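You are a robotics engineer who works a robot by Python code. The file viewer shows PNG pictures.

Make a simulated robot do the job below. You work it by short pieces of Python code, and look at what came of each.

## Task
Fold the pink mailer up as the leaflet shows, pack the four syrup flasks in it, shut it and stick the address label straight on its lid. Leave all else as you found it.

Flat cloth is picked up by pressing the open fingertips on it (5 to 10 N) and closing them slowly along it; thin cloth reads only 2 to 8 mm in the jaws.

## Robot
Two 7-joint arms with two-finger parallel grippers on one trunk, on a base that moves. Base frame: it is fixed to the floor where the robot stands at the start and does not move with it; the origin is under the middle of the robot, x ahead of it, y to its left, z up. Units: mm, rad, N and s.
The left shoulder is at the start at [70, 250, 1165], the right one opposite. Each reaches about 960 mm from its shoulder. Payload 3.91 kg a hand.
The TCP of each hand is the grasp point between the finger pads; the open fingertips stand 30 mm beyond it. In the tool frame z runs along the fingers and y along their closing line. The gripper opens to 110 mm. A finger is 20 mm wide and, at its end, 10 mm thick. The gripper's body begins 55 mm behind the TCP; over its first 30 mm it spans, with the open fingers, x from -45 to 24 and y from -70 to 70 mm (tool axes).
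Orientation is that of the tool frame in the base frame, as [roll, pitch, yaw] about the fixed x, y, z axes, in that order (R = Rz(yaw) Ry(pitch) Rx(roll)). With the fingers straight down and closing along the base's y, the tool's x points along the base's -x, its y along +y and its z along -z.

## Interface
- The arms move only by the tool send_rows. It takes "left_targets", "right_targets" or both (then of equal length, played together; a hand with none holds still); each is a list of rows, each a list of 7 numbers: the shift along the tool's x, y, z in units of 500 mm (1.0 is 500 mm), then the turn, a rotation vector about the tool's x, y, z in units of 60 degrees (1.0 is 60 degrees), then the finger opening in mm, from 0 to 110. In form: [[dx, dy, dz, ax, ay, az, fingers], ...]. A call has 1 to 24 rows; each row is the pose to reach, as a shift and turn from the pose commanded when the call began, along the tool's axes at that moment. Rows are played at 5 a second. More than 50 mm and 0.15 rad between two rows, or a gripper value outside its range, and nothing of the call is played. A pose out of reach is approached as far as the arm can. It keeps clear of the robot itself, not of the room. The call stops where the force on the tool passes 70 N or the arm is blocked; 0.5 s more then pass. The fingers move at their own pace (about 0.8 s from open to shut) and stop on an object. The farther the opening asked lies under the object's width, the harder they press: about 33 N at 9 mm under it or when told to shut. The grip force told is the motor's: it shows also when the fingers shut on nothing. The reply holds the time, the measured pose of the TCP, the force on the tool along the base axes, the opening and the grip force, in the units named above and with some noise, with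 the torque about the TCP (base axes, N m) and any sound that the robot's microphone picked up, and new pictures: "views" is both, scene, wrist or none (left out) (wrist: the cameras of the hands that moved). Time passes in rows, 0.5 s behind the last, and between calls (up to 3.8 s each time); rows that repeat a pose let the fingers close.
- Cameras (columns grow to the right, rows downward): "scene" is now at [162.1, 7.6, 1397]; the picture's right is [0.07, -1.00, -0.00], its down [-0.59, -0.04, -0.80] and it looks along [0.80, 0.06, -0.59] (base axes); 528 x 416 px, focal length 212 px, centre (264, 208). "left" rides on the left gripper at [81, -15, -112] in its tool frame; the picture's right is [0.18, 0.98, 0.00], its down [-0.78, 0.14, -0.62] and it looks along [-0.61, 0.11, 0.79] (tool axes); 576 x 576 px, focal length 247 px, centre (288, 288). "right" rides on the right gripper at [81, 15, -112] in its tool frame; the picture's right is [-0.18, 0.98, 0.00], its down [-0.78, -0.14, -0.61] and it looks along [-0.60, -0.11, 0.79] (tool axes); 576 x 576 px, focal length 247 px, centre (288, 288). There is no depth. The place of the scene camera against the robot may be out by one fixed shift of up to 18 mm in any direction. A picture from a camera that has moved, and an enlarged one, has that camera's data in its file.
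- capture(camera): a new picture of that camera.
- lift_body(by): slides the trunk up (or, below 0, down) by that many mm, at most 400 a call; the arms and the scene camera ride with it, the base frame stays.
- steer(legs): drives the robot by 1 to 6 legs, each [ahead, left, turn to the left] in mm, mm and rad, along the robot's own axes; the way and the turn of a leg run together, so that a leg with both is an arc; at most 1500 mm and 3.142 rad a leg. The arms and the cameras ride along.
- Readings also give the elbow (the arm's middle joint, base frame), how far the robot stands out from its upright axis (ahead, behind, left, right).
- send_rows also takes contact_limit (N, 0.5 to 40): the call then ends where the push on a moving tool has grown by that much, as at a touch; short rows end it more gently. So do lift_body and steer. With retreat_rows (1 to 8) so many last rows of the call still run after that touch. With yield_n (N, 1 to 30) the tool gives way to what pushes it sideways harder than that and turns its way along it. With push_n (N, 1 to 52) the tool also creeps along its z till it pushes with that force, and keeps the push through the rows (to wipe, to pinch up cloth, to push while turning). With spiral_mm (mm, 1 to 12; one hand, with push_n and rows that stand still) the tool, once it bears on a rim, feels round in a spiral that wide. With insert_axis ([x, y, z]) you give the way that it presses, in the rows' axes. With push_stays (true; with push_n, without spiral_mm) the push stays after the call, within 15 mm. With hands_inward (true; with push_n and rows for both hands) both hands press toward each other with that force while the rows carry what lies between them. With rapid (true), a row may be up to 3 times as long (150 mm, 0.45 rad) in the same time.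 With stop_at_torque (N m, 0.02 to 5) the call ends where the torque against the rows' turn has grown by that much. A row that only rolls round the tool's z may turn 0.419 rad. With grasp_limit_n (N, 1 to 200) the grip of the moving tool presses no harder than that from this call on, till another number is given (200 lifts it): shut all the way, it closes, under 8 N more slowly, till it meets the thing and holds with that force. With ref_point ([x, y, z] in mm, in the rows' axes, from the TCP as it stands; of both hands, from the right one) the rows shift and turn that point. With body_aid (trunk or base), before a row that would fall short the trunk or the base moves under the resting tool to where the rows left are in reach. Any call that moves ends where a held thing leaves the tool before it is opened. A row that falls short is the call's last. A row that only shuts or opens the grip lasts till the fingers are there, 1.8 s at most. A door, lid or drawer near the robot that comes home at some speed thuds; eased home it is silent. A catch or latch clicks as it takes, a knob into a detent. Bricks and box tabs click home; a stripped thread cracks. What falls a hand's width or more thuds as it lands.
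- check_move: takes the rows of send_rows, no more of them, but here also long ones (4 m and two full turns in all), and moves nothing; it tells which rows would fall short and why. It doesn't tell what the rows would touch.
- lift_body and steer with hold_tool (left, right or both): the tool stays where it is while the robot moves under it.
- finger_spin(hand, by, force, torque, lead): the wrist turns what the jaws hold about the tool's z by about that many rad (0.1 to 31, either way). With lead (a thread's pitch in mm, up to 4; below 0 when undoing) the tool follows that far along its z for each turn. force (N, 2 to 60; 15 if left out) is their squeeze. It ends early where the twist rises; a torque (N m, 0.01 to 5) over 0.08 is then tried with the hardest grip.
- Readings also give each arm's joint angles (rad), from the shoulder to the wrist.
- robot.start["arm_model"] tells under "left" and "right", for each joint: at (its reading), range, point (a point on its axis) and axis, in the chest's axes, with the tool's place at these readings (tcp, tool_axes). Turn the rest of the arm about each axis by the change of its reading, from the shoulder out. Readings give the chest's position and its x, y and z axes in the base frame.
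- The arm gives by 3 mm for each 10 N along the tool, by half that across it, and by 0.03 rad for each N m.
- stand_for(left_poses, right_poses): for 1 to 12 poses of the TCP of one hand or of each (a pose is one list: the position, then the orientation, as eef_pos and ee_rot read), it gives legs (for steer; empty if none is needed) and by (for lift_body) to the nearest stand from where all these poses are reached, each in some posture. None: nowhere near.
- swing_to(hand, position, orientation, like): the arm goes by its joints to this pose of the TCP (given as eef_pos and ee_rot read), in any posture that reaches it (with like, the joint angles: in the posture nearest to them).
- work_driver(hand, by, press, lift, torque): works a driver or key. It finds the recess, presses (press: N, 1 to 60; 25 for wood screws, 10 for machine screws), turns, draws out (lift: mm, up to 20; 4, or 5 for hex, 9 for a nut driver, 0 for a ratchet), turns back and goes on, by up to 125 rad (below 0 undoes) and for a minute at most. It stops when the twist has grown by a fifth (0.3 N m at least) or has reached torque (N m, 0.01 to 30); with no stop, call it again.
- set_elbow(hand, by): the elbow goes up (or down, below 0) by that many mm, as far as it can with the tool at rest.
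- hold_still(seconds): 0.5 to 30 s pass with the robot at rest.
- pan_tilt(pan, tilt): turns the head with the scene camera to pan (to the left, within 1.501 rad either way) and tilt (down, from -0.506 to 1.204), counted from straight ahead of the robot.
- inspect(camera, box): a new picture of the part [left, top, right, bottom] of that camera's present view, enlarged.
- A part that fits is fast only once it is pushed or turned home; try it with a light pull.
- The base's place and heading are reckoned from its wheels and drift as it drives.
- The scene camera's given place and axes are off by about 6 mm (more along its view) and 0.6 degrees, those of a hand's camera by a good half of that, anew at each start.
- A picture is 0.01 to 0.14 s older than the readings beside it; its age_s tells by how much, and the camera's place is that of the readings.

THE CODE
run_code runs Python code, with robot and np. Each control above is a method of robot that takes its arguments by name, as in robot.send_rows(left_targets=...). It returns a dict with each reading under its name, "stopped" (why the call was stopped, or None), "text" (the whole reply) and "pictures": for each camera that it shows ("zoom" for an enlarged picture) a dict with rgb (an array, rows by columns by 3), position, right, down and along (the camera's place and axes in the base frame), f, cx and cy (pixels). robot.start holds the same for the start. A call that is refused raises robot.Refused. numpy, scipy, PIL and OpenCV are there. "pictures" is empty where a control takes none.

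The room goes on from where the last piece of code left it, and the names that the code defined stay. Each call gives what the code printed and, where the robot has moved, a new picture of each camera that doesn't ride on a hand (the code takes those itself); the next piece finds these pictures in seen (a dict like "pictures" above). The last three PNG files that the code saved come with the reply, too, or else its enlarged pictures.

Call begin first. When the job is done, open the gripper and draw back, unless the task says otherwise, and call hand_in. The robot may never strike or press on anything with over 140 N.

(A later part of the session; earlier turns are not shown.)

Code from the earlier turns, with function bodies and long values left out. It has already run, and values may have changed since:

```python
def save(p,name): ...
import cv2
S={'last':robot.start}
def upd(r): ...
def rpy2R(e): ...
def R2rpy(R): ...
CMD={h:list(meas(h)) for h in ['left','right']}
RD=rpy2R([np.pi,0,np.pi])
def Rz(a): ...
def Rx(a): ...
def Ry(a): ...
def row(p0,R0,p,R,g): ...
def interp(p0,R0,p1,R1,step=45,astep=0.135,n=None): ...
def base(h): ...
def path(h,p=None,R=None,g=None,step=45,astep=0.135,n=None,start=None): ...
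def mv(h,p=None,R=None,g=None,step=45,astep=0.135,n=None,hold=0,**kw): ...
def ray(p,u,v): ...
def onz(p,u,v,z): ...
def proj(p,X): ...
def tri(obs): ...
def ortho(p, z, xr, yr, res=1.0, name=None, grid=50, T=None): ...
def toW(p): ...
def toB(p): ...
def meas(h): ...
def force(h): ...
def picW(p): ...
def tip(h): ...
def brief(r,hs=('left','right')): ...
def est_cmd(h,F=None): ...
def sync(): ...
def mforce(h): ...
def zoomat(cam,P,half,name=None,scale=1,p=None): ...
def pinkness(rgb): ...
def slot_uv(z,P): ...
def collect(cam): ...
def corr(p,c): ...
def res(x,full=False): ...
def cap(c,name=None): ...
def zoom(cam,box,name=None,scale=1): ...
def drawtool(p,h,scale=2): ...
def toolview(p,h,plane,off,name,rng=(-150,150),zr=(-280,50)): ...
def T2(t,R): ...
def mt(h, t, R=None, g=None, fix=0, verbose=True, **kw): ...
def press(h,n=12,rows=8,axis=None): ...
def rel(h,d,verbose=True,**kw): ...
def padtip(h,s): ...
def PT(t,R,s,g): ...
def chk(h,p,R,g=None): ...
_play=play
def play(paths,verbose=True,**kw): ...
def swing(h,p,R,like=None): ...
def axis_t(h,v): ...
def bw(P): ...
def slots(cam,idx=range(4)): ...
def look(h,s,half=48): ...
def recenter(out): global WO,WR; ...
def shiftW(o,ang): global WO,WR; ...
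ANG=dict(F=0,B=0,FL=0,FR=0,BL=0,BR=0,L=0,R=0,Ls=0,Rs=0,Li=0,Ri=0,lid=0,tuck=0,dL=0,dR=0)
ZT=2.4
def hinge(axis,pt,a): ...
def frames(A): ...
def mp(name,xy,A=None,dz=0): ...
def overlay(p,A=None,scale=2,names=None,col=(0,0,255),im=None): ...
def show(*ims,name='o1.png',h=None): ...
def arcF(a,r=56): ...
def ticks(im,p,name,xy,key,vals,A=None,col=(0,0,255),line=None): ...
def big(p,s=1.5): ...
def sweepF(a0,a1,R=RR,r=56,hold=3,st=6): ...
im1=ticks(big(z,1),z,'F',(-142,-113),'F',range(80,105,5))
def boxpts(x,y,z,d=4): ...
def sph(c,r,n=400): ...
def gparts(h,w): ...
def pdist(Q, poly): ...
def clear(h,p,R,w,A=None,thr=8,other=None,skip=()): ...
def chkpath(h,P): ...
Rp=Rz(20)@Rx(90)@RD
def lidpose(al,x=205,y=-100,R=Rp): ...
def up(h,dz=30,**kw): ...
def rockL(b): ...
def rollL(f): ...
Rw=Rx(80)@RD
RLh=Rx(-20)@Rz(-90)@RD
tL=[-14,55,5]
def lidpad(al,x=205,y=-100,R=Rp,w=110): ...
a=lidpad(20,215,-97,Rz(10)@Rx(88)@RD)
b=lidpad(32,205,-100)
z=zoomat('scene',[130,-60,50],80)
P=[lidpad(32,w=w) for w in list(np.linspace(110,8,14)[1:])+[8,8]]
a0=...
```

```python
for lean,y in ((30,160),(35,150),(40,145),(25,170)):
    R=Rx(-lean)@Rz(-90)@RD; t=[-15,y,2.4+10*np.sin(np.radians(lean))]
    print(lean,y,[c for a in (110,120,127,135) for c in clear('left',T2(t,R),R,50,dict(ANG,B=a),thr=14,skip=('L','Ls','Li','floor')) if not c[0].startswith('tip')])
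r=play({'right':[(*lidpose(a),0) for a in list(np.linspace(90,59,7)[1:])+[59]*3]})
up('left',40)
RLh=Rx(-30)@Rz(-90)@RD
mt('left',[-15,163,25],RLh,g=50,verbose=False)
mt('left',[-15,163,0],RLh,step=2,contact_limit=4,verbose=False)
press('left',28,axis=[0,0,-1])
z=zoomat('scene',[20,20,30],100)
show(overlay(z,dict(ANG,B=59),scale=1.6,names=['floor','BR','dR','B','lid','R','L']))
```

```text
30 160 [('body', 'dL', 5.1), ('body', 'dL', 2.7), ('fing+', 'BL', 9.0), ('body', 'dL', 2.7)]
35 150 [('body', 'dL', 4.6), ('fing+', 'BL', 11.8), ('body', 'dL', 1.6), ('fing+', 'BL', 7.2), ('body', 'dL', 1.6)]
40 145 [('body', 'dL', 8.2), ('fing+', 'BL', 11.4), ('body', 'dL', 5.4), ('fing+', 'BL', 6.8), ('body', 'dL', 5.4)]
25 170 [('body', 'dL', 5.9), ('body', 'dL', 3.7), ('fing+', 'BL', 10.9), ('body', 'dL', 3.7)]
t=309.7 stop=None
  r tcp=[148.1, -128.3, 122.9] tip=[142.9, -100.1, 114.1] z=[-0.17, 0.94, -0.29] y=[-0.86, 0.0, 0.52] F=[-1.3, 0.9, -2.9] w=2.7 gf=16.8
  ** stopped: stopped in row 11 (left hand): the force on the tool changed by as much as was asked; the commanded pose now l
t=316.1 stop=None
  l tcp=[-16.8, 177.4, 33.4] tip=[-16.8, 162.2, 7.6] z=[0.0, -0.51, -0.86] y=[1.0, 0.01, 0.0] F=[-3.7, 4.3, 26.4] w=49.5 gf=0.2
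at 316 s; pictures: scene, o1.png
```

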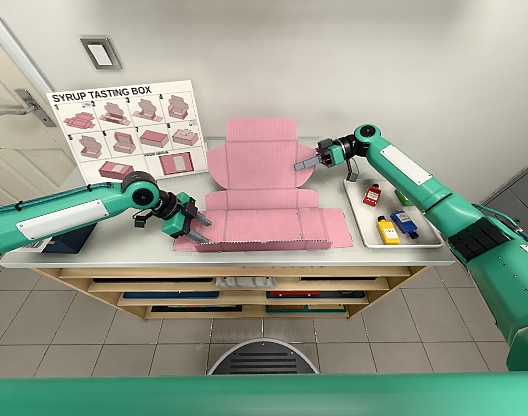

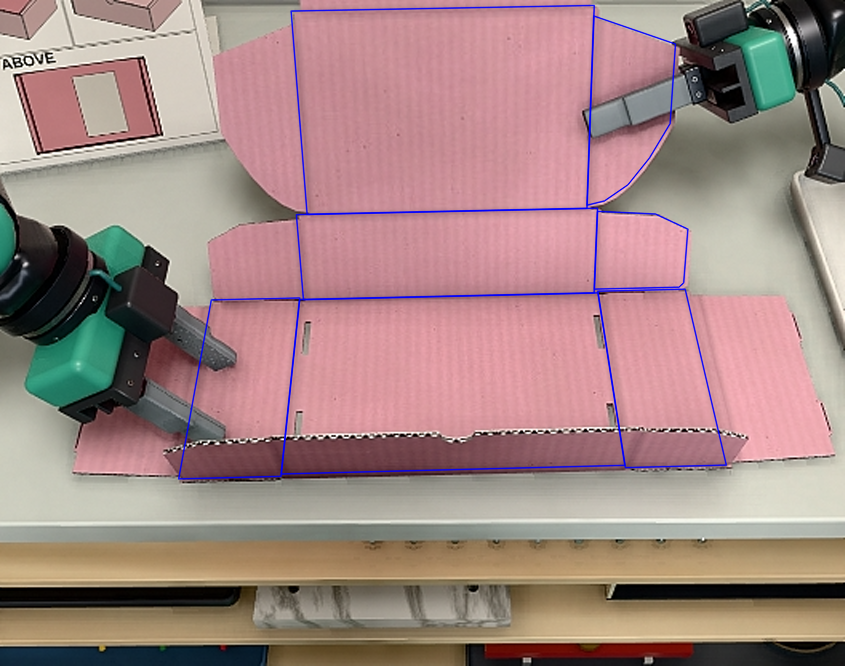

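```python
a0=59
for a1 in (95,115,131):
    A=list(np.linspace(a0,a1,8)[1:])+[a1]*3
    r=play({'right':[(*lidpose(a),0) for a in A]});a0=a1
    print(mforce('right'),r['right_moment'],mforce('left'))
    if r['stopped'] or r.get('short') or np.linalg.norm(mforce('right'))>12: break
p=cap('right')
im=overlay(p,dict(ANG,B=a0),scale=1.3,names=['floor','BR','dR','B'])
z=zoomat('scene',[20,-80,30],70)
im2=ticks(big(z,1.5),z,'BR',(124.5,-182.5),'B',range(110,145,5))
show(im,im2,h=700)
```

```text
t=318.2 stop=None
  r tcp=[64.4, -130.6, 145.3] tip=[65.2, -102.5, 134.9] z=[0.03, 0.94, -0.35] y=[-1.0, -0.0, -0.09] F=[2.2, -2.3, 0.2] w=2.7 gf=17.5
[ 1.53437456 -2.15413433  0.5       ] [0.0, -0.05, -0.06] [-3.21218701  3.89799366 27.73      ]
t=320.3 stop=None
  r tcp=[17.4, -130.4, 133.6] tip=[21.8, -102.2, 124.3] z=[0.15, 0.94, -0.31] y=[-0.9, -0.0, -0.43] F=[0.8, -4.5, 2.5] w=2.7 gf=17.1
[ 0.39989701 -4.41328476  3.57      ] [0.24, -0.08, 0.03] [-2.58538627  4.73083268 27.07      ]
t=322.4 stop=None
  r tcp=[-19.1, -129.8, 113.6] tip=[-12.4, -101.6, 105.7] z=[0.22, 0.94, -0.26] y=[-0.75, -0.0, -0.66] F=[-1.1, -3.9, 3.1] w=2.7 gf=16.9
[-0.27709698 -2.95449103  3.76      ] [0.38, -0.13, 0.31] [-2.53480219  4.11281872 26.94      ]
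at 322 s; pictures: scene, o1.png
```

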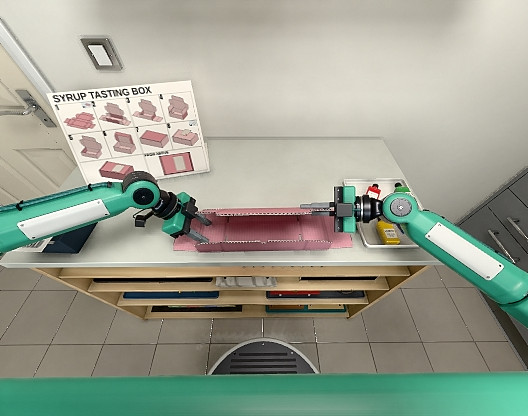

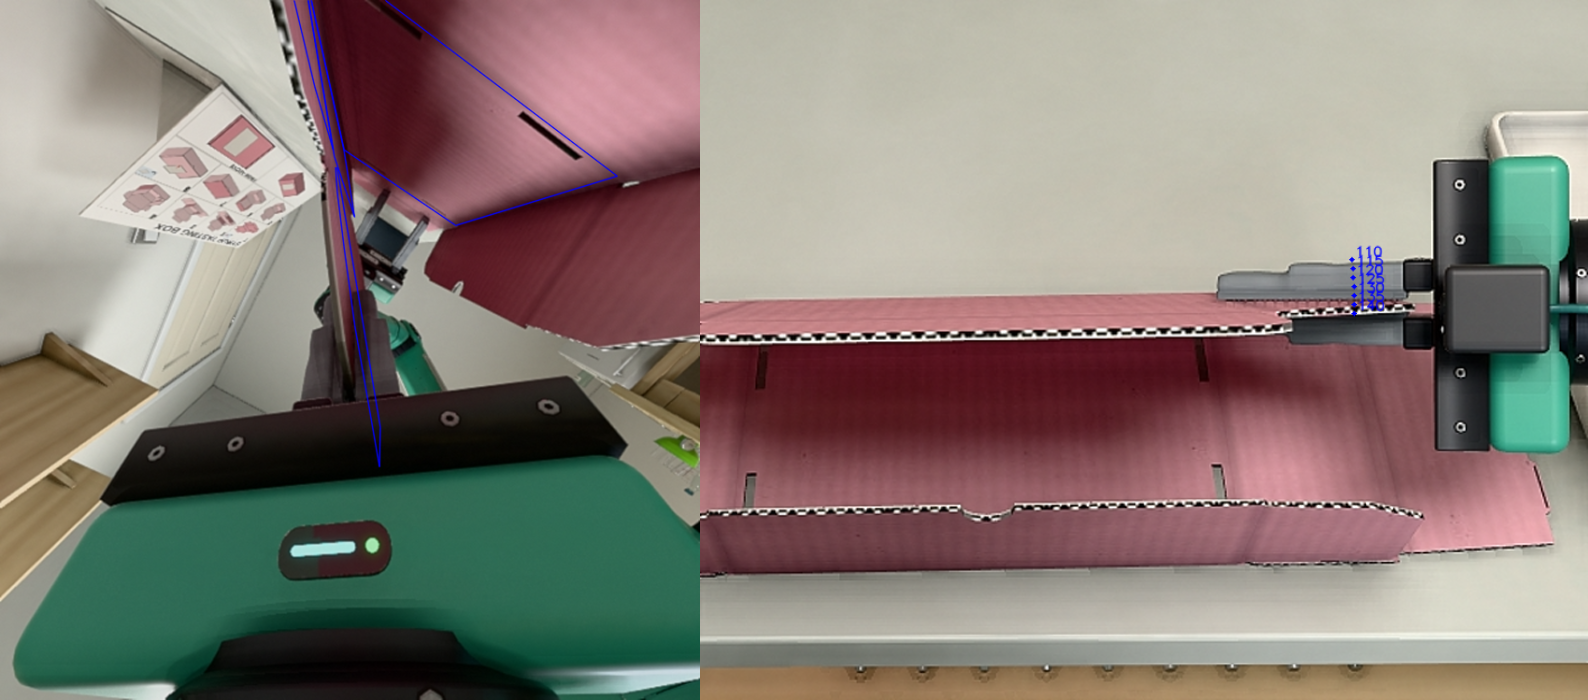

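```python
r=play({'right':[(*lidpose(a),0) for a in list(np.linspace(131,87,10)[1:])+[87]*2]})
r=play({'right':[(*lidpose(87),50)]*4})
z=zoomat('scene',[74,-120,60],60)
im2=ticks(big(z,1.5),z,'BR',(124.5,-182.5),'B',range(75,100,5))
im2=ticks(im2,z,'lid',(288,-105),'B',range(75,100,5))
p=cap('right')
im=overlay(p,dict(ANG,B=87),scale=1.3,names=['floor','BR','dR','B'])
show(im,im2,h=700)
```

```text
t=324.7 stop=None
  r tcp=[83.6, -128.8, 145.7] tip=[83.2, -100.6, 135.3] z=[-0.01, 0.94, -0.35] y=[-1.0, 0.01, 0.06] F=[-1.8, -0.0, -0.4] w=2.7 gf=16.6
t=326.9 stop=None
  r tcp=[84.6, -130.0, 144.9] tip=[84.1, -101.9, 134.5] z=[-0.02, 0.94, -0.35] y=[-1.0, 0.0, 0.06] F=[0.1, 0.7, 0.2] w=49.5 gf=0.0
at 327 s; pictures: scene, o1.png
```

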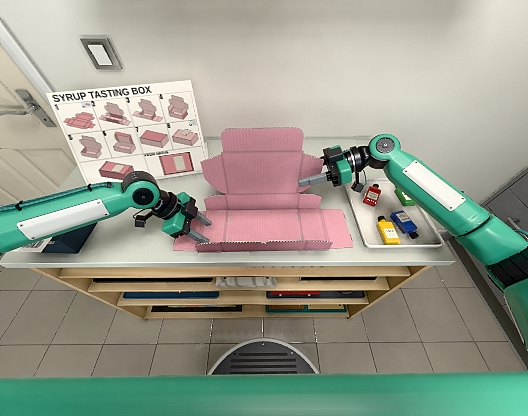

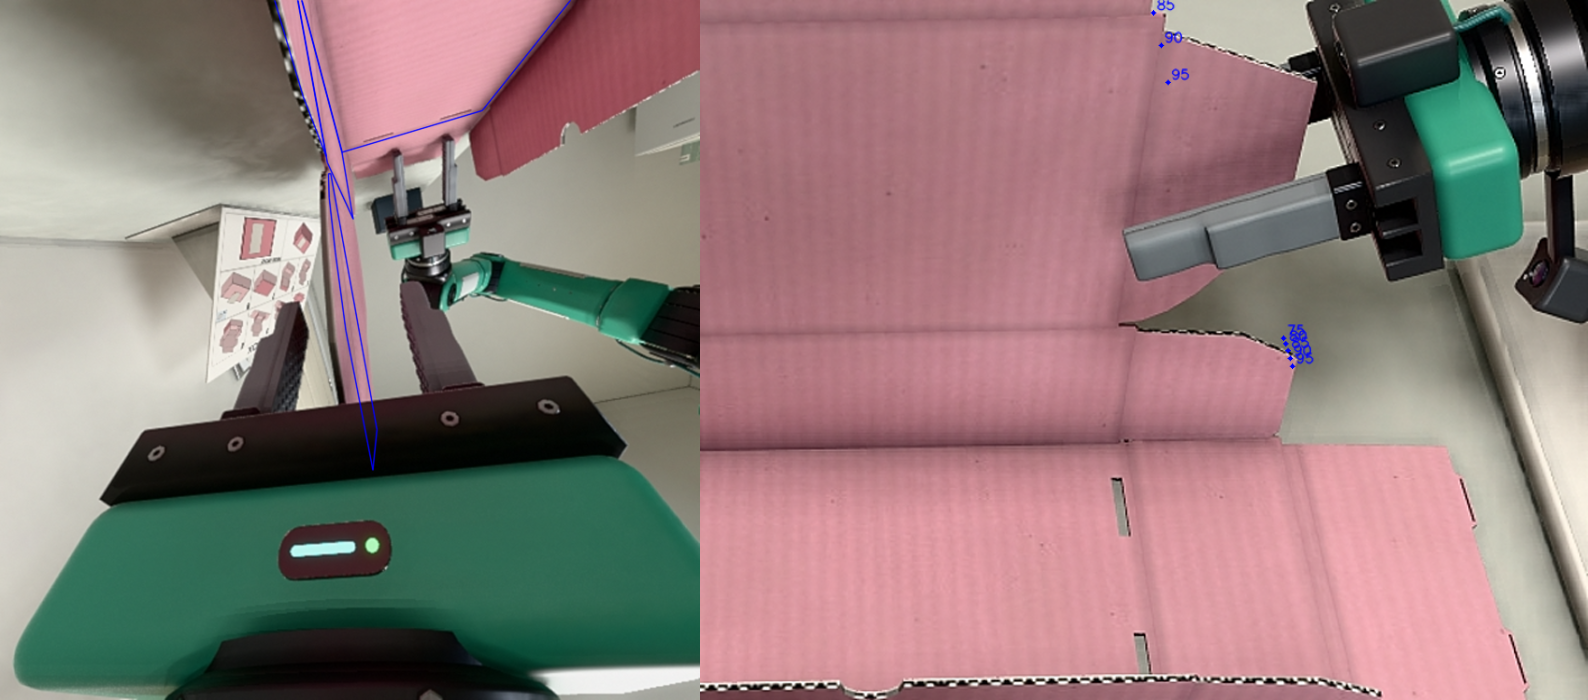

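```python
r=play({'right':[(*lidpose(86),0)]*5},grasp_limit_n=15,verbose=False)
r=play({'right':[(*lidpose(a),0) for a in list(np.linspace(86,134,12)[1:])+[134]*2]})
r=play({'right':[(*lidpose(a),0) for a in list(np.linspace(134,88,10)[1:])+[88]*2]},verbose=False)
r=play({'right':[(*lidpose(88),50)]*4},verbose=False)
p0,R0=CMD['right']
mv('right',p0-R0[:,2]*110,step=25,grasp_limit_n=200)
z=zoomat('scene',[74,0,110],85)
im2=ticks(big(z,1.8),z,'lid',(288,-105),'B',range(80,100,4))
im2=ticks(im2,z,'lid',(288,105),'B',range(80,100,4))
im2=overlay(z,dict(ANG,B=88),scale=1.8,names=['floor','B','BL','BR'],im=im2)
show(im2)
```

```text
t=331.3 stop=None
  r tcp=[-22.5, -128.3, 108.5] tip=[-15.3, -100.2, 101.0] z=[0.24, 0.94, -0.25] y=[-0.72, -0.0, -0.7] F=[-2.0, 0.2, 6.1] w=2.6 gf=16.7
t=336.6 stop=None
  r tcp=[83.0, -231.1, 183.2] tip=[82.7, -203.0, 172.7] z=[-0.01, 0.94, -0.35] y=[-1.0, 0.0, 0.04] F=[-0.2, -0.4, -0.3] w=50.1 gf=0.0
at 337 s; pictures: scene, o1.png
```

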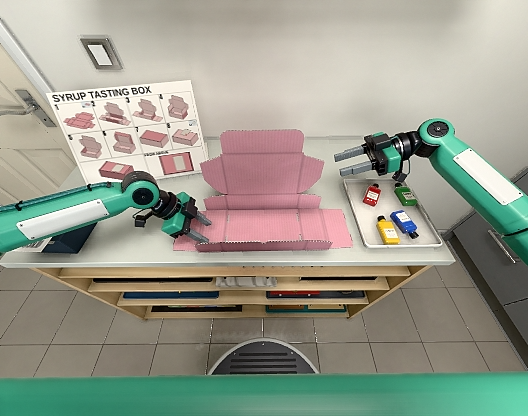

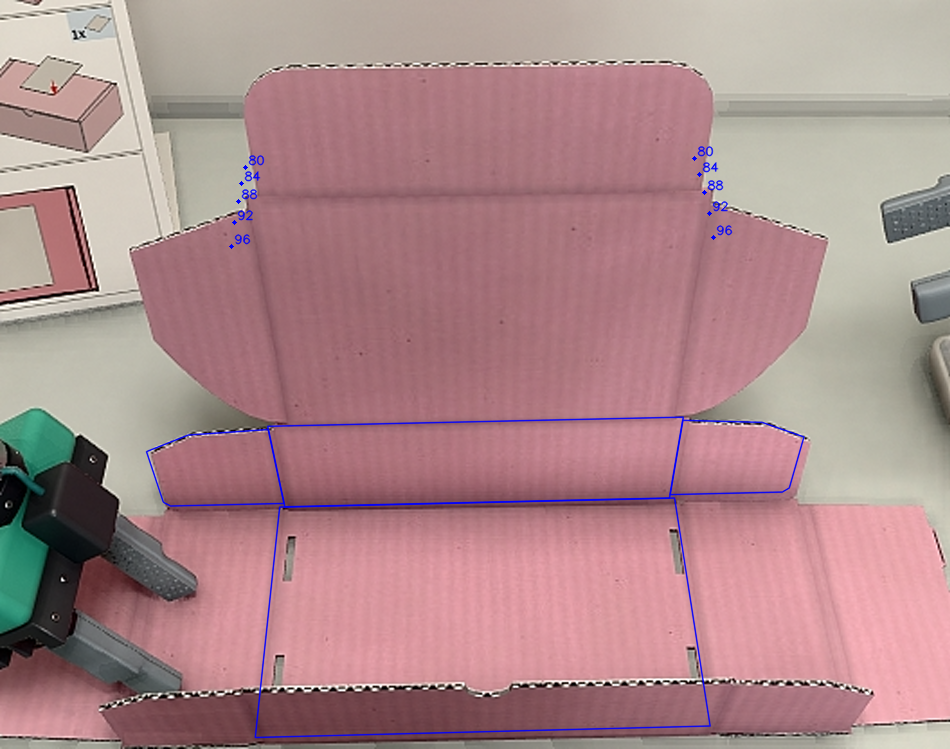

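```python
ANG['B']=87.5
def checkP(h,P,A=None,thr=8,skip=(),other=True):
    oh='left' if h=='right' else 'right'
    o=(oh,*meas(oh),S['last'][oh+'_grip_width']) if other else None
    bad={}
    for i,(p,R,g) in enumerate(P):
        Ai=A[i] if isinstance(A,list) else A
        for c in clear(h,p,R,g,Ai,thr,o,skip):
            k=c[:-1]
            if k not in bad or c[-1]<bad[k][0]: bad[k]=(c[-1],i)
    return bad
def route(h,wps,step=40,astep=0.13):
    # wps: list of (tip,R,g)
    CMD[h]=est_cmd(h); st=CMD[h]; P=[]
    for t,R,g in wps:
        p=T2(t,R); P+=path(h,p,R,g,step,astep,start=st); st=(p,R)
    return P
def go(h,wps,step=40,thr=6,skip=(),force_=False,verbose=True,**kw):
    P=route(h,wps,step)
    Pc=route(h,wps,12,0.1)
    bad=checkP(h,Pc,thr=thr,skip=skip)
    bad={k:v for k,v in bad.items() if not(k[0]=='hands' and v[0]>12) and v[1]>0}
    if bad:
        print('CLEARANCE',h,bad)
        if not force_: raise RuntimeError('path too close')
    return play({h:P},verbose=verbose,**kw)
up('left',45)
go('left',[([-10,200,110],Rx(-10)@Rz(-90)@RD,80),([0,200,110],RD,80),([15,45,90],RD,80),([15,45,30],RD,80)])
o=slots('scene',[0,2]);o.update(slots('left',[0,2]))
recenter(o)
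mt('left',[15,45,0],RD,step=2.5,contact_limit=4,verbose=False)
press('left',25,axis=[0,0,-1])
show(cap('left')['rgb'])
```

```text
** left SHORT by 14.9 mm 0.012 rad; joints [1.096, 1.023, -1.339, 2.086, 1.552, -1.086, -0.59]
t=342.4 stop=None
  l tcp=[12.6, 41.7, 61.5] tip=[12.7, 41.7, 31.5] z=[0.0, 0.0, -1.0] y=[0.0, 1.0, 0.0] F=[0.7, 0.0, 0.2] w=79.6 gf=0.0
scene 0 [-8.5 -2.  -0. ]
scene 2 [-4.9 -1.9 -0. ]
left 2 [-3.6 -1.8  0. ]
shift [-6.1 -2.8  0. ] ang 1.28
W origin [ 630.3 -301.4  880.5] heading -2.47
  ** stopped: stopped in row 13 (left hand): the force on the tool changed by as much as was asked; the commanded pose now l
t=347.5 stop=None
  l tcp=[17.8, 46.6, 32.7] tip=[17.9, 46.7, 2.7] z=[0.0, 0.0, -1.0] y=[-0.0, 1.0, 0.0] F=[-2.8, 2.5, 24.0] w=79.6 gf=0.0
at 348 s; pictures: scene, o1.png
```

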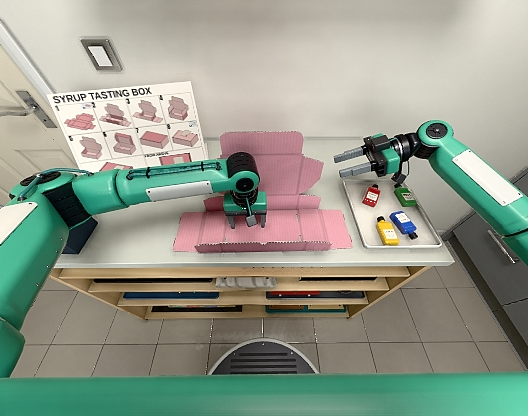

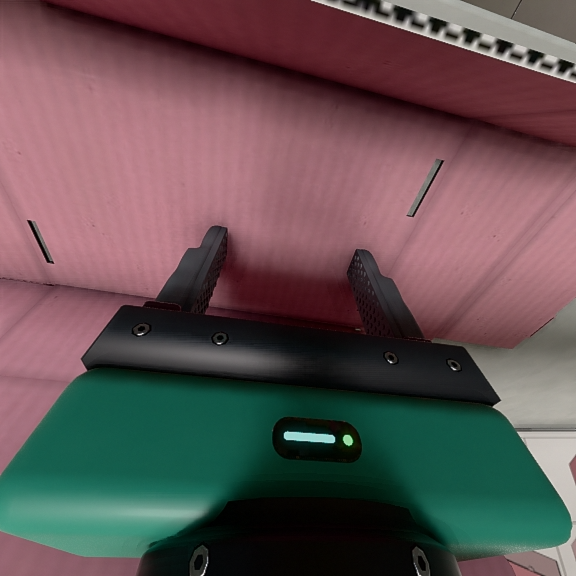

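```python
o=slots('left',[0,1,2]); recenter(o)
RR=Ry(-35)@Rz(90)@RD
def arcF(a,r=56,y=-75): a=np.radians(a); return np.array([-74.3-r*np.cos(a),y,1.2+r*np.sin(a)])
def tipfrompad(t,R,s,w): return PT(t,R,s,w)+30*R[:,2]
P=[(PT(arcF(a),RR,1,40),RR,40) for a in range(64,135,7)]
print(checkP('right',P,[dict(ANG,F=max(80,a)) for a in range(64,135,7)],thr=10))
go('right',[([0,-240,170],Rx(30)@Rz(60)@RD,40),([-110,-130,130],RR,40),(tipfrompad(arcF(64)+[0,0,35],RR,1,40),RR,40),(tipfrompad(arcF(64),RR,1,40),RR,40)])
def sweepF(a0,a1,R=RR,r=56,hold=3,st=6,w=40):
    CMD['right']=est_cmd('right') if np.linalg.norm(force('right'))<2 else CMD['right']
    n=max(2,int(abs(a1-a0)/st)+1)
    A=list(np.linspace(a0,a1,n+1)[1:])+[a1]*hold
    rr=play({'right':[(PT(arcF(a,r),R,1,w),R,w) for a in A]},verbose=False)
    t=padtip('right',1)
    print(a1,np.round(t,1),'ang',np.degrees(np.arctan2(t[2]-1.2,-74.3-t[0])).round(1),np.round(mforce('right'),1))
sweepF(64,131);sweepF(131,76)
z=zoomat('right',[-74,-113,68],90)
im1=ticks(big(z,1),z,'F',(-142,-113),'F',range(80,105,5))
z=zoomat('left',[-74,113,68],90)
im2=overlay(z,dict(ANG,F=90),scale=1,names=['F','FL','floor'])
show(im1,im2)
```

```text
left 1 [5.5 1.8 0. ]
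left 2 [ 1.3 -0.9  0. ]
shift [3.4 0.5 0. ] ang -1.19
W origin [ 633.7 -301.1  880.5] heading -3.66
{('tip+', 'F'): (0.0, 2)}
t=350.4 stop=None
  r tcp=[-87.1, -169.5, 169.4] tip=[-75.7, -165.5, 141.9] z=[0.38, 0.13, -0.92] y=[-0.92, 0.2, -0.35] F=[0.1, 0.1, 0.5] w=40.0 gf=0.1
  ** right SHORT by 125.6 mm 0.334 rad; joints [1.152, 0.92, -1.148, 2.519, 1.105, -1.651, 0.061]
Traceback (most recent call last):
  File "code57", line 15, in <module>
    sweepF(64,131);sweepF(131,76)
    ~~~~~~^^^^^^^^
  File "code57", line 12, in sweepF
    rr=play({'right':[(PT(arcF(a,r),R,1,w),R,w) for a in A]},verbose=False)
  File "code25", line 4, in play
    r=_play(paths,verbose=verbose,**kw)
  File "code2", line 45, in play
    r=upd(robot.send_rows(**args,**kw))
          ~~~~~~~~~~~~~~~^^^^^^^^^^^^^
Refused: row 1 steps farther than a row can; nothing moved
at 350 s; pictures: scene, 451_zoom.png, 452_zoom.png, 453_zoom.png
```

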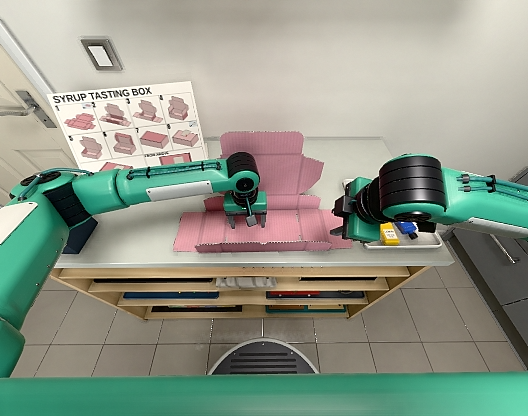

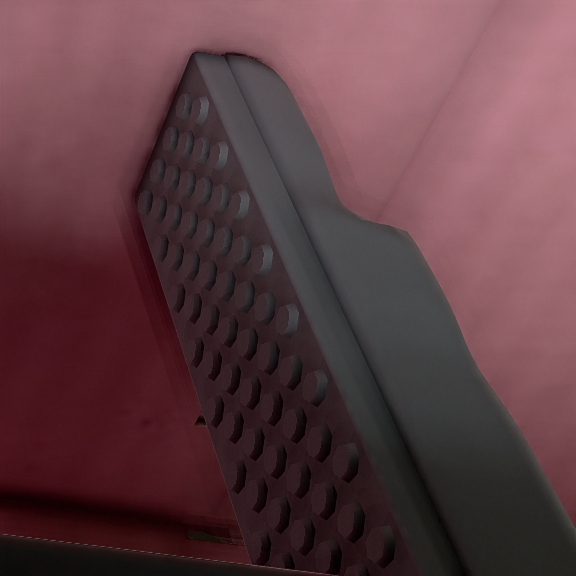

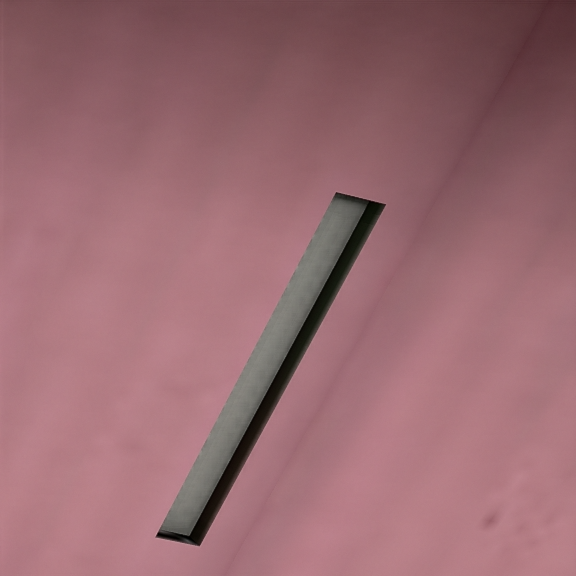

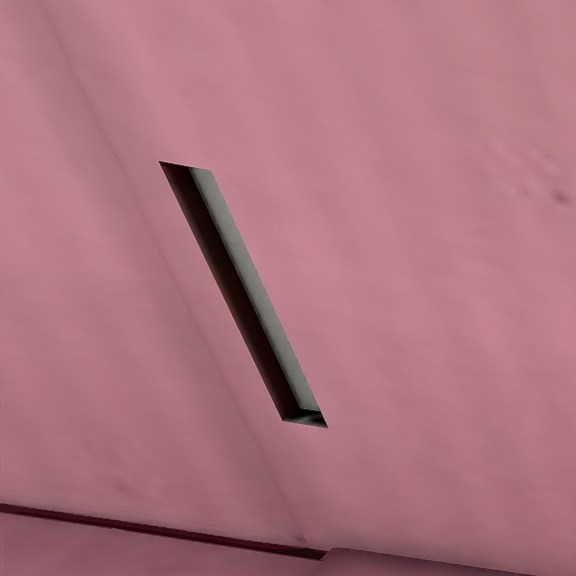

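```python
_play2=play
def play(paths,verbose=True,strict=True,**kw):
    r=_play2(paths,verbose=verbose,**kw)
    if r.get('short') and strict: raise RuntimeError('fell short')
    return r
def up(h,dz=30,**kw):
    CMD[h]=list(meas(h)); r=_play({h:path(h,CMD[h][0]+[0,0,dz+8])},verbose=False,**kw); CMD[h]=est_cmd(h); return r
def reach(h,P):
    p0,R0=CMD[h]
    idx=list(range(len(P))) if len(P)<=24 else sorted(set(np.linspace(0,len(P)-1,24).round().astype(int)))
    t=robot.check_move(**{h+'_targets':[row(p0,R0,*P[i]) for i in idx]})['text']
    if 'every row is in reach' not in t: raise RuntimeError(t)
def go(h,wps,step=40,thr=6,skip=(),force_=False,verbose=True,**kw):
    P=route(h,wps,step)
    Pc=route(h,wps,12,0.1)
    bad=checkP(h,Pc,thr=thr,skip=skip)
    bad={k:v for k,v in bad.items() if not(k[0]=='hands' and v[0]>12) and v[1]>0}
    if bad:
        print('CLEARANCE',h,bad)
        if not force_: raise RuntimeError('path too close')
    reach(h,P)
    return play({h:P},verbose=verbose,**kw)
def slot_uv(z,P):
    m=pinkness(z['rgb']); m=cv2.GaussianBlur(m,(0,0),1)
    uv=proj(z,P)
    thr=np.percentile(m,70)*0.5
    n,lab,st,ce=cv2.connectedComponentsWithStats((m<thr).astype(np.uint8))
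    d=np.linalg.norm(P-np.array(z['position']))
    exp=cv2.contourArea(proj(z,P+np.array([[15,2.35,0],[15,-2.35,0],[-15,-2.35,0],[-15,2.35,0]])).astype(np.float32))
    best=None
    for i in range(1,n):
        x,y,w,h,a=st[i]
        if x==0 or y==0 or x+w>=m.shape[1] or y+h>=m.shape[0]: continue
        if not 0.7*exp<a<1.4*exp: continue
        e=np.linalg.norm(ce[i]+0.5-uv)*d/z['f']
        if e<16 and (best is None or e<best[0]): best=(e,ce[i]+0.5)
    return None if best is None else best[1]
up('left',100)
r=upd(robot.steer(legs=[[-90,0,0]])); sync(); brief(r); print(r['robot x, y, heading'])
upd(robot.pan_tilt(pan=0,tilt=0.85))
go('left',[([5,30,110],RD,80)])
o=slots('left');print(o.keys());o2=slots('scene')
show(cap('left')['rgb'])
```

```text
t=353.8 stop=None
  l tcp=[-75.1, 51.4, 129.4] tip=[-75.2, 51.3, 99.4] z=[-0.0, -0.0, -1.0] y=[-0.02, 1.0, -0.0] F=[0.9, -0.2, -0.7] w=79.6 gf=0.1
  r tcp=[-174.5, -169.0, 169.3] tip=[-163.3, -165.0, 141.8] z=[0.38, 0.13, -0.92] y=[-0.92, 0.2, -0.35] F=[1.4, -0.4, -0.4] w=40.0 gf=0.0
[50.8, -253.8, -0.075]
t=356.0 stop=None
  l tcp=[4.4, 30.6, 140.8] tip=[4.3, 30.6, 110.8] z=[-0.0, -0.0, -1.0] y=[-0.0, 1.0, -0.0] F=[0.4, -0.2, 1.0] w=79.6 gf=0.1
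left 0 [-1.1 -1.8  0. ]
left 1 [-1.3 -0.9  0. ]
left 2 [-1.7 -1.6 -0. ]
left 3 [-2.9 -1.7  0. ]
dict_keys([0, 1, 2, 3])
scene 0 [-1.5  0.4 -0. ]
scene 2 [-2.5  0.6 -0. ]
at 356 s; pictures: scene, o1.png
```

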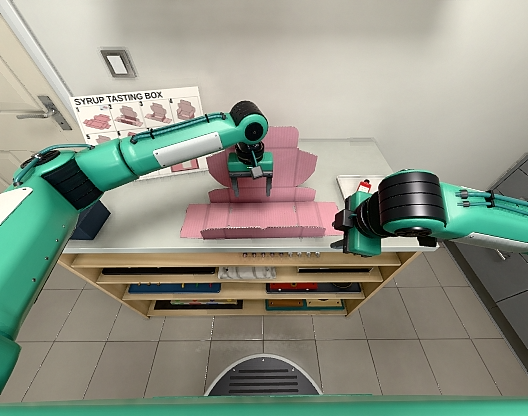

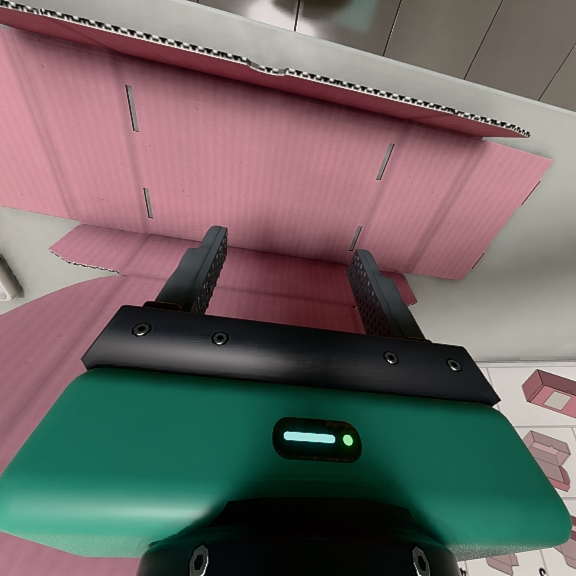

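```python
recenter(o)
mt('left',[15,45,18],RD,verbose=False)
mt('left',[15,45,0],RD,step=2.5,contact_limit=4,verbose=False)
press('left',22,axis=[0,0,-1])
go('right',[([-120,-130,130],RR,40),(tipfrompad(arcF(64)+[0,0,35],RR,1,40),RR,40),(tipfrompad(arcF(64),RR,1,40),RR,40)])
sweepF(64,131);sweepF(131,76)
z=zoomat('right',[-74,-113,68],90)
im1=ticks(big(z,1),z,'F',(-142,-113),'F',range(80,105,5))
z=zoomat('scene',[-74,113,40],40)
im2=overlay(z,dict(ANG,F=90),scale=1,names=['F','FL','floor'])
show(im1,im2)
```

```text
shift [-1.8 -1.5  0. ] ang -0.29
W origin [ 631.8 -302.5  880.5] heading -3.95
  ** stopped: stopped in row 8 (left hand): the force on the tool changed by as much as was asked; the commanded pose now li
t=362.0 stop=None
  l tcp=[16.4, 46.0, 32.8] tip=[16.5, 46.0, 2.8] z=[0.0, -0.0, -1.0] y=[0.0, 1.0, -0.0] F=[-2.2, 2.1, 20.8] w=79.6 gf=0.2
t=363.8 stop=None
  r tcp=[-98.4, -75.2, 89.1] tip=[-81.2, -75.1, 64.5] z=[0.57, 0.0, -0.82] y=[-0.82, -0.0, -0.57] F=[-0.6, 0.1, -0.2] w=40.0 gf=0.1
131 [-39.2 -75.2  44.7] ang 128.9 [-2.3  0.5  3.8]
76 [-87.9 -74.4  55.2] ang 75.9 [ 0.1 -0.2 -0.2]
at 370 s; pictures: scene, o1.png
```

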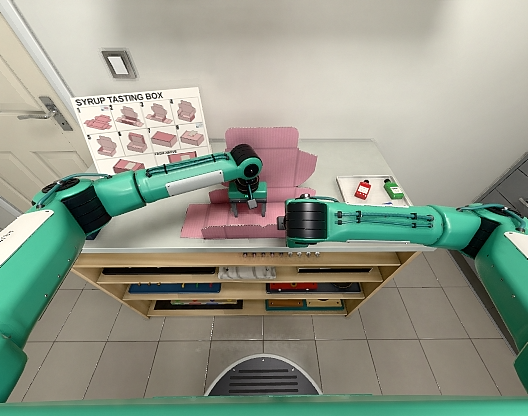

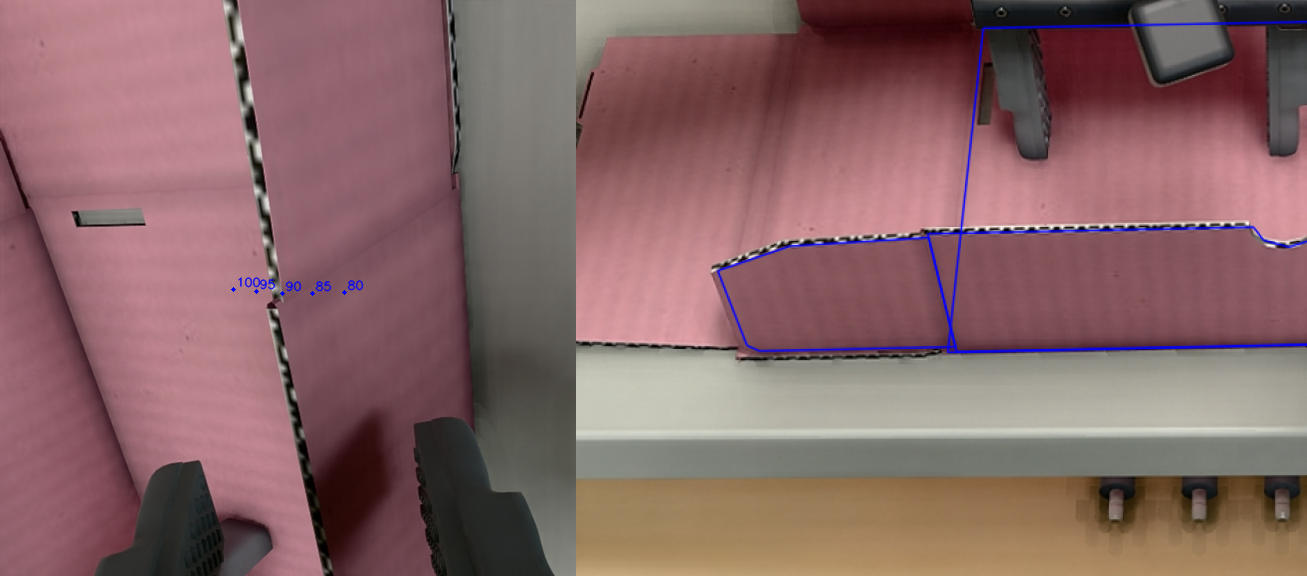

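```python
o=slots('right');o.update(slots('left'));slots('scene')
go('right',[([-100,-120,110],Ry(-15)@Rz(90)@RD,0)],force_=True)
o=slots('right')
p=cap('right')
z=zoomat('right',[-74,-113,40],100,p=p)
im1=overlay(z,dict(ANG,F=90),scale=1.4,names=['F','FR','floor','R'])
show(im1)
```

```text
right 2 [2.2 1.1 0. ]
left 1 [0.5 1.  0. ]
t=370.6 stop=None
  r tcp=[-109.0, -118.9, 138.3] tip=[-101.1, -118.8, 109.4] z=[0.26, 0.0, -0.96] y=[-0.96, 0.0, -0.26] F=[-0.0, -0.8, -1.1] w=0.0 gf=25.2
right 2 [0.1 0.1 0. ]
at 371 s; pictures: scene, o1.png
```

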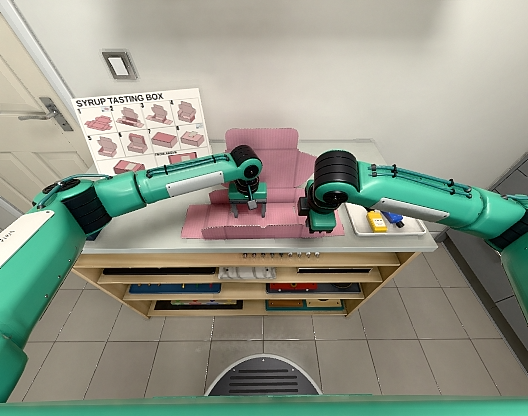

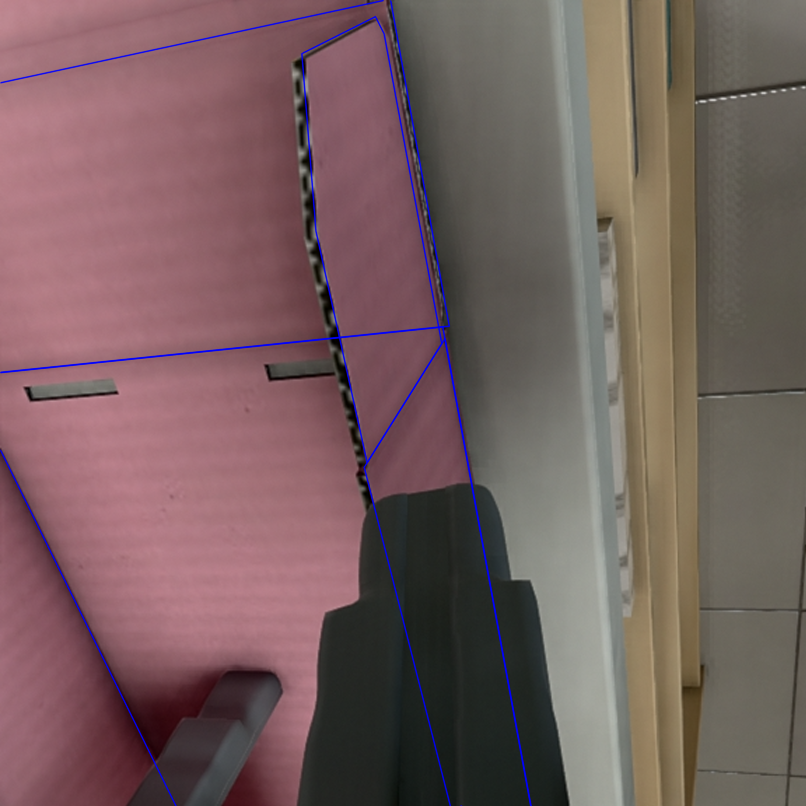

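```python
ZT=1.2
ANG['F']=91
def tippts():
    # shut fingers with the rounded tip
    P=[]
    for z,hx,hy,c in [(30,8,8,1.5),(28,9.3,9.5,2.5),(25,10,10,3),(6,10,10.5,3),(4,11,14,3),(-15,12,15,3),(-55,12,17,3)]:
        for sx in (1,-1):
            for sy in (1,-1):
                P+=[(sx*hx,sy*(hy-c),z),(sx*(hx-c),sy*hy,z)]
    P=np.array(P,float).reshape(7,8,3)
    return np.vstack([P[i]+(P[i+1]-P[i])*t for i in range(6) for t in np.linspace(0,1,8)])
TP=tippts()
def earpose(name,b,R,r=54,z=22,extra=0):
    fx=-1 if name[0]=='F' else 1; sy=1 if name[1]=='L' else -1
    b=np.radians(b)
    c=np.array([fx*74.3,sy*113,0]); u=np.array([-fx*np.sin(b),sy*np.cos(b),0]); n=np.array([fx*np.cos(b),sy*np.sin(b),0])
    Q=(TP-[0,0,30])@R.T; Q=Q[Q[:,2]+z<58]
    i=np.argmin(Q@n+0.0); h=-(Q@n)[i]
    t=c+r*u+(h+1.2+extra)*n; t[2]=z
    return t
def earR(name,b):
    sy=1 if name[1]=='L' else -1
    if name[0]=='F': return Rx(-sy*25)@RD
    return Ry(-np.interp(b,[40,110],[0,14]))@Rx(-sy*38)@RD
def earpath(name,B,**kw): return [(T2(earpose(name,b,earR(name,b),**kw),earR(name,b)),earR(name,b),0) for b in B]
B=list(range(-10,135,8))
for name in ('FR','BR'):
    A=dict(ANG); 
    if name=='BR': A['FR']=88
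    print(name,checkP('right',earpath(name,B),[dict(A,**{name:max(b,0)}) for b in B],thr=14))
    print([np.round(earpose(name,b,earR(name,b))).tolist() for b in (-10,45,90,131)])
```

```text
FR {('tip+', 'FR'): (0.0, 3), ('fing+', 'FR'): (0.0, 2), ('tip-', 'FR'): (1.4, 2), ('fing-', 'FR'): (0.9, 2)}
[[-102.0, -163.0, 22.0], [-44.0, -159.0, 22.0], [-20.0, -122.0, 22.0], [-26.0, -86.0, 22.0]]
BR {('fing+', 'BR'): (0.0, 2), ('fing-', 'BR'): (1.2, 2), ('body', 'dR'): (4.6, 0), ('tip+', 'BR'): (0.0, 2), ('tip-', 'BR'): (0.0, 2), ('tip-', 'R'): (11.4, 14), ('tip+', 'FR'): (8.6, 14), ('fing+', 'FR'): (5.0, 15), ('tip-', 'table'): (13.6, 15), ('tip-', 'floor'): (11.2, 15), ('tip-', 'FR'): (10.4, 15), ('fing-', 'FR'): (7.9, 16)}
[[103.0, -163.0, 22.0], [44.0, -159.0, 22.0], [20.0, -121.0, 22.0], [27.0, -85.0, 22.0]]
at 371 s; pictures: none, as the robot has not moved
```

```python
def earsweep(h,name,b0,b1,hold=3,st=7,r=49,**kw):
    if np.linalg.norm(force(h))<2.5: CMD[h]=est_cmd(h)
    n=max(2,int(abs(b1-b0)/st)+1)
    P=earpath(name,list(np.linspace(b0,b1,n+1)[1:])+[b1]*hold,r=r)
    reach(h,P)
    rr=play({h:P},verbose=False,**kw)
    print(name,b1,np.round(tip(h)-earpose(name,b1,earR(name,b1),r=r),1),np.round(mforce(h),1))
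def earview(cam,name,vals,half=90,s=1):
    fx=-1 if name[0]=='F' else 1; sy=1 if name[1]=='L' else -1
    z=zoomat(cam,mp(name,(fx*130,sy*165),dict(ANG,**{name:np.mean(vals)})),half)
    im=ticks(big(z,s),z,name,(fx*124.5,sy*182.5),name,vals)
    return overlay(z,scale=s,names=['floor',name[0]],im=im,col=(0,160,0))
t=earpose('FR',-12,earR('FR',0),r=49)
go('right',[(t+[-5,-15,70],earR('FR',0),0),(t,earR('FR',0),0)])
earsweep('right','FR',-12,60);earsweep('right','FR',60,128)
im1=earview('right','FR',range(110,145,5))
earsweep('right','FR',128,68)
im2=earview('right','FR',range(70,105,5))
show(im1,im2)
```

```text
t=374.2 stop=None
  r tcp=[-102.4, -171.9, 49.8] tip=[-102.4, -159.2, 22.6] z=[0.0, 0.42, -0.91] y=[0.0, 0.91, 0.42] F=[0.4, -0.2, -0.2] w=0.0 gf=25.7
FR 60 [-1.6  1.2 -1.2] [-1.3 -0.6 -0.3]
FR 128 [-0.5  0.4  1.4] [ 0.6 -0.5  0.5]
FR 68 [ 2.2 -0.5 -0.1] [-0.1 -0.1  0.1]
at 382 s; pictures: scene, o1.png
```

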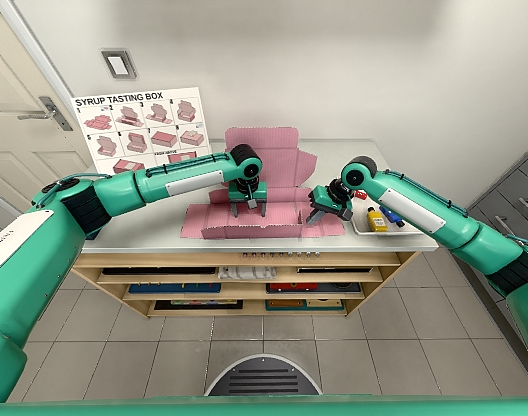

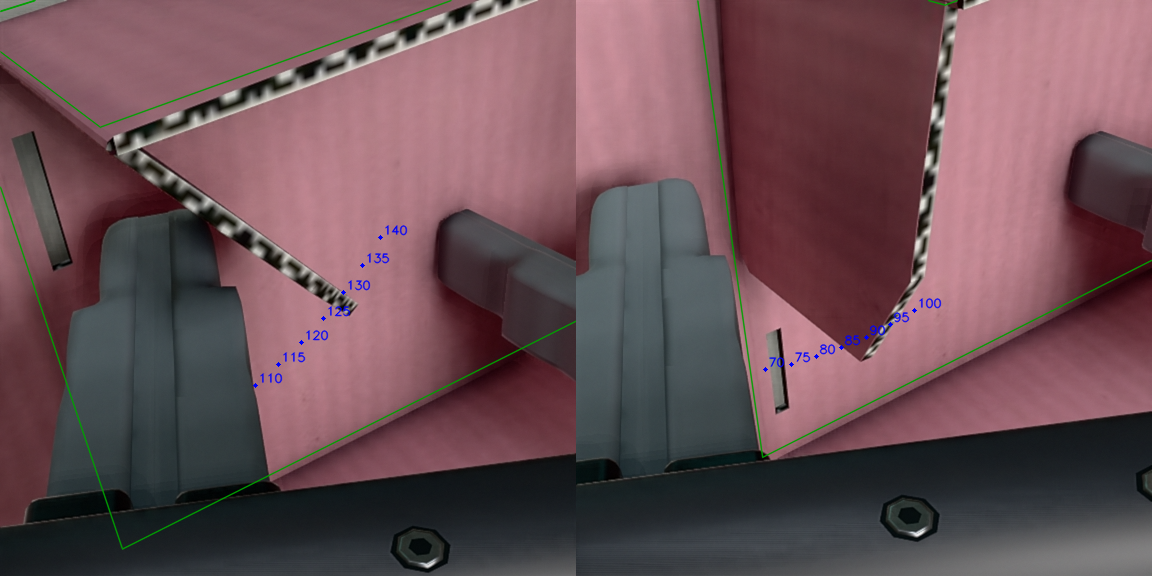

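```python
ANG['FR']=88
t=earpose('BR',-12,earR('BR',0),r=52)
Rb=earR('BR',0)
go('right',[([-20,-190,30],Rx(30)@RD,0),([40,-225,40],Rx(50)@RD,0),([100,-225,35],Rx(50)@RD,0),(t,Rx(42)@RD,0)],thr=5)
def earR(name,b):
    sy=1 if name[1]=='L' else -1
    if name[0]=='F': return Rx(-sy*25)@RD
    return Ry(-np.interp(b,[40,110],[0,14]))@Rx(-sy*np.interp(b,[0,60],[42,38]))@RD
earsweep('right','BR',-12,60,r=52);earsweep('right','BR',60,128)
im1=earview('right','BR',range(110,145,5))
earsweep('right','BR',128,68)
im2=earview('right','BR',range(70,105,5))
show(im1,im2)
```

```text
t=384.6 stop=None
  r tcp=[106.4, -180.4, 40.8] tip=[106.4, -160.2, 18.6] z=[0.0, 0.67, -0.74] y=[0.0, 0.74, 0.67] F=[-0.4, -0.1, -0.1] w=0.0 gf=25.6
BR 60 [-1.1 -1.7  1. ] [ 1.4 -0.7  0.8]
BR 128 [0.5 2.4 0.3] [ 0.2 -1.3  0. ]
BR 68 [-1.  -1.1  0.6] [ 0.3  0.2 -0. ]
at 393 s; pictures: scene, o1.png
```

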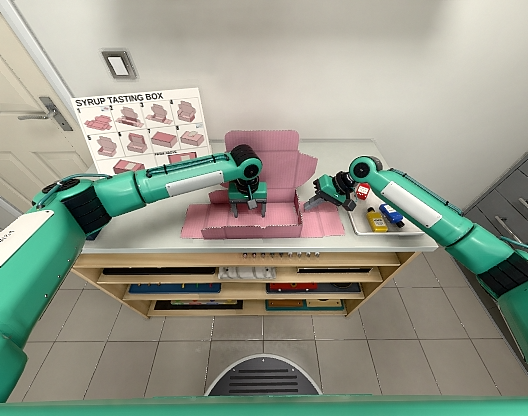

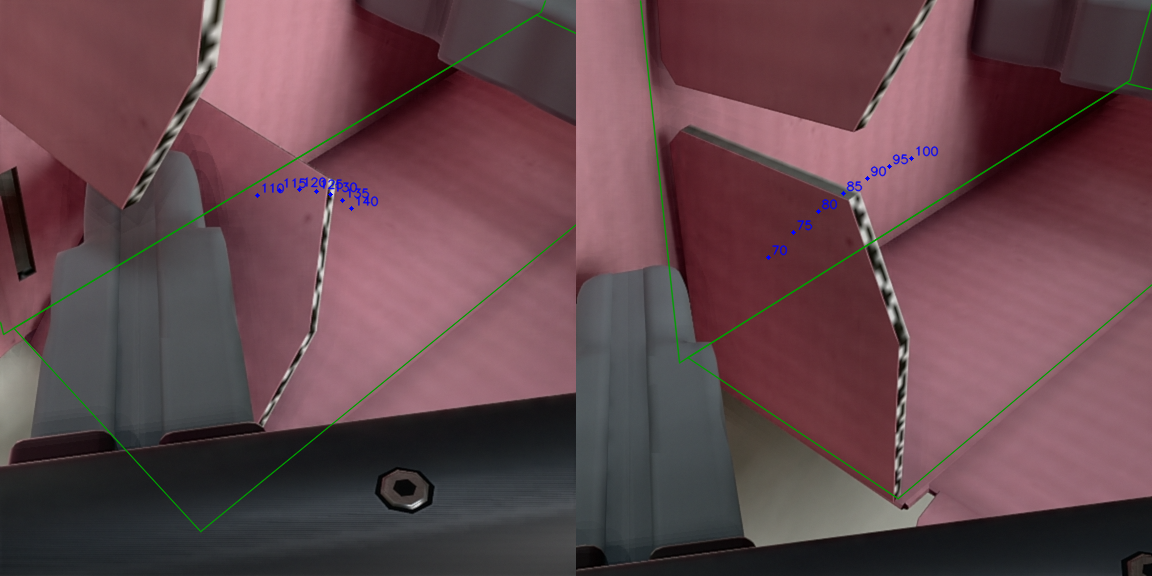

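```python
ANG['BR']=86.5
go('right',[([10,-175,70],Rx(35)@RD,0),([-10,-190,130],RD,80)])
up('left',85)
go('left',[([-20,230,130],RD,0)])
go('right',[([15,-20,130],RD,80)])
p=cap('right')
o=slots('right')
z1=zoomat('right',[-74,-100,40],80,p=p);z2=zoomat('right',[-74,100,40],80,p=p)
show(overlay(z1,scale=1.3,names=['F','FR','floor']),overlay(z2,scale=1.3,names=['F','FL','floor']))
print(p['position'])
```

```text
t=395.1 stop=None
  r tcp=[-10.0, -189.5, 160.9] tip=[-9.8, -189.3, 130.9] z=[0.0, 0.0, -1.0] y=[-0.0, 1.0, 0.0] F=[-0.4, -0.6, -0.6] w=80.2 gf=0.1
t=398.5 stop=None
  l tcp=[-21.1, 230.4, 160.8] tip=[-21.2, 230.3, 130.8] z=[-0.0, -0.0, -1.0] y=[-0.0, 1.0, -0.0] F=[-0.1, -0.5, -0.3] w=31.8 gf=0.1
t=401.4 stop=None
  r tcp=[16.1, -21.0, 159.3] tip=[16.1, -20.9, 129.3] z=[0.0, 0.0, -1.0] y=[0.01, 1.0, 0.0] F=[0.2, -0.1, -0.3] w=80.2 gf=0.1
right 0 [0.9 2.7 0. ]
right 1 [-0.1  3.2  0. ]
right 2 [0.3 1.9 0. ]
[-62.24786956  -8.5139095  270.4275984 ]
at 401 s; pictures: scene, o1.png
```

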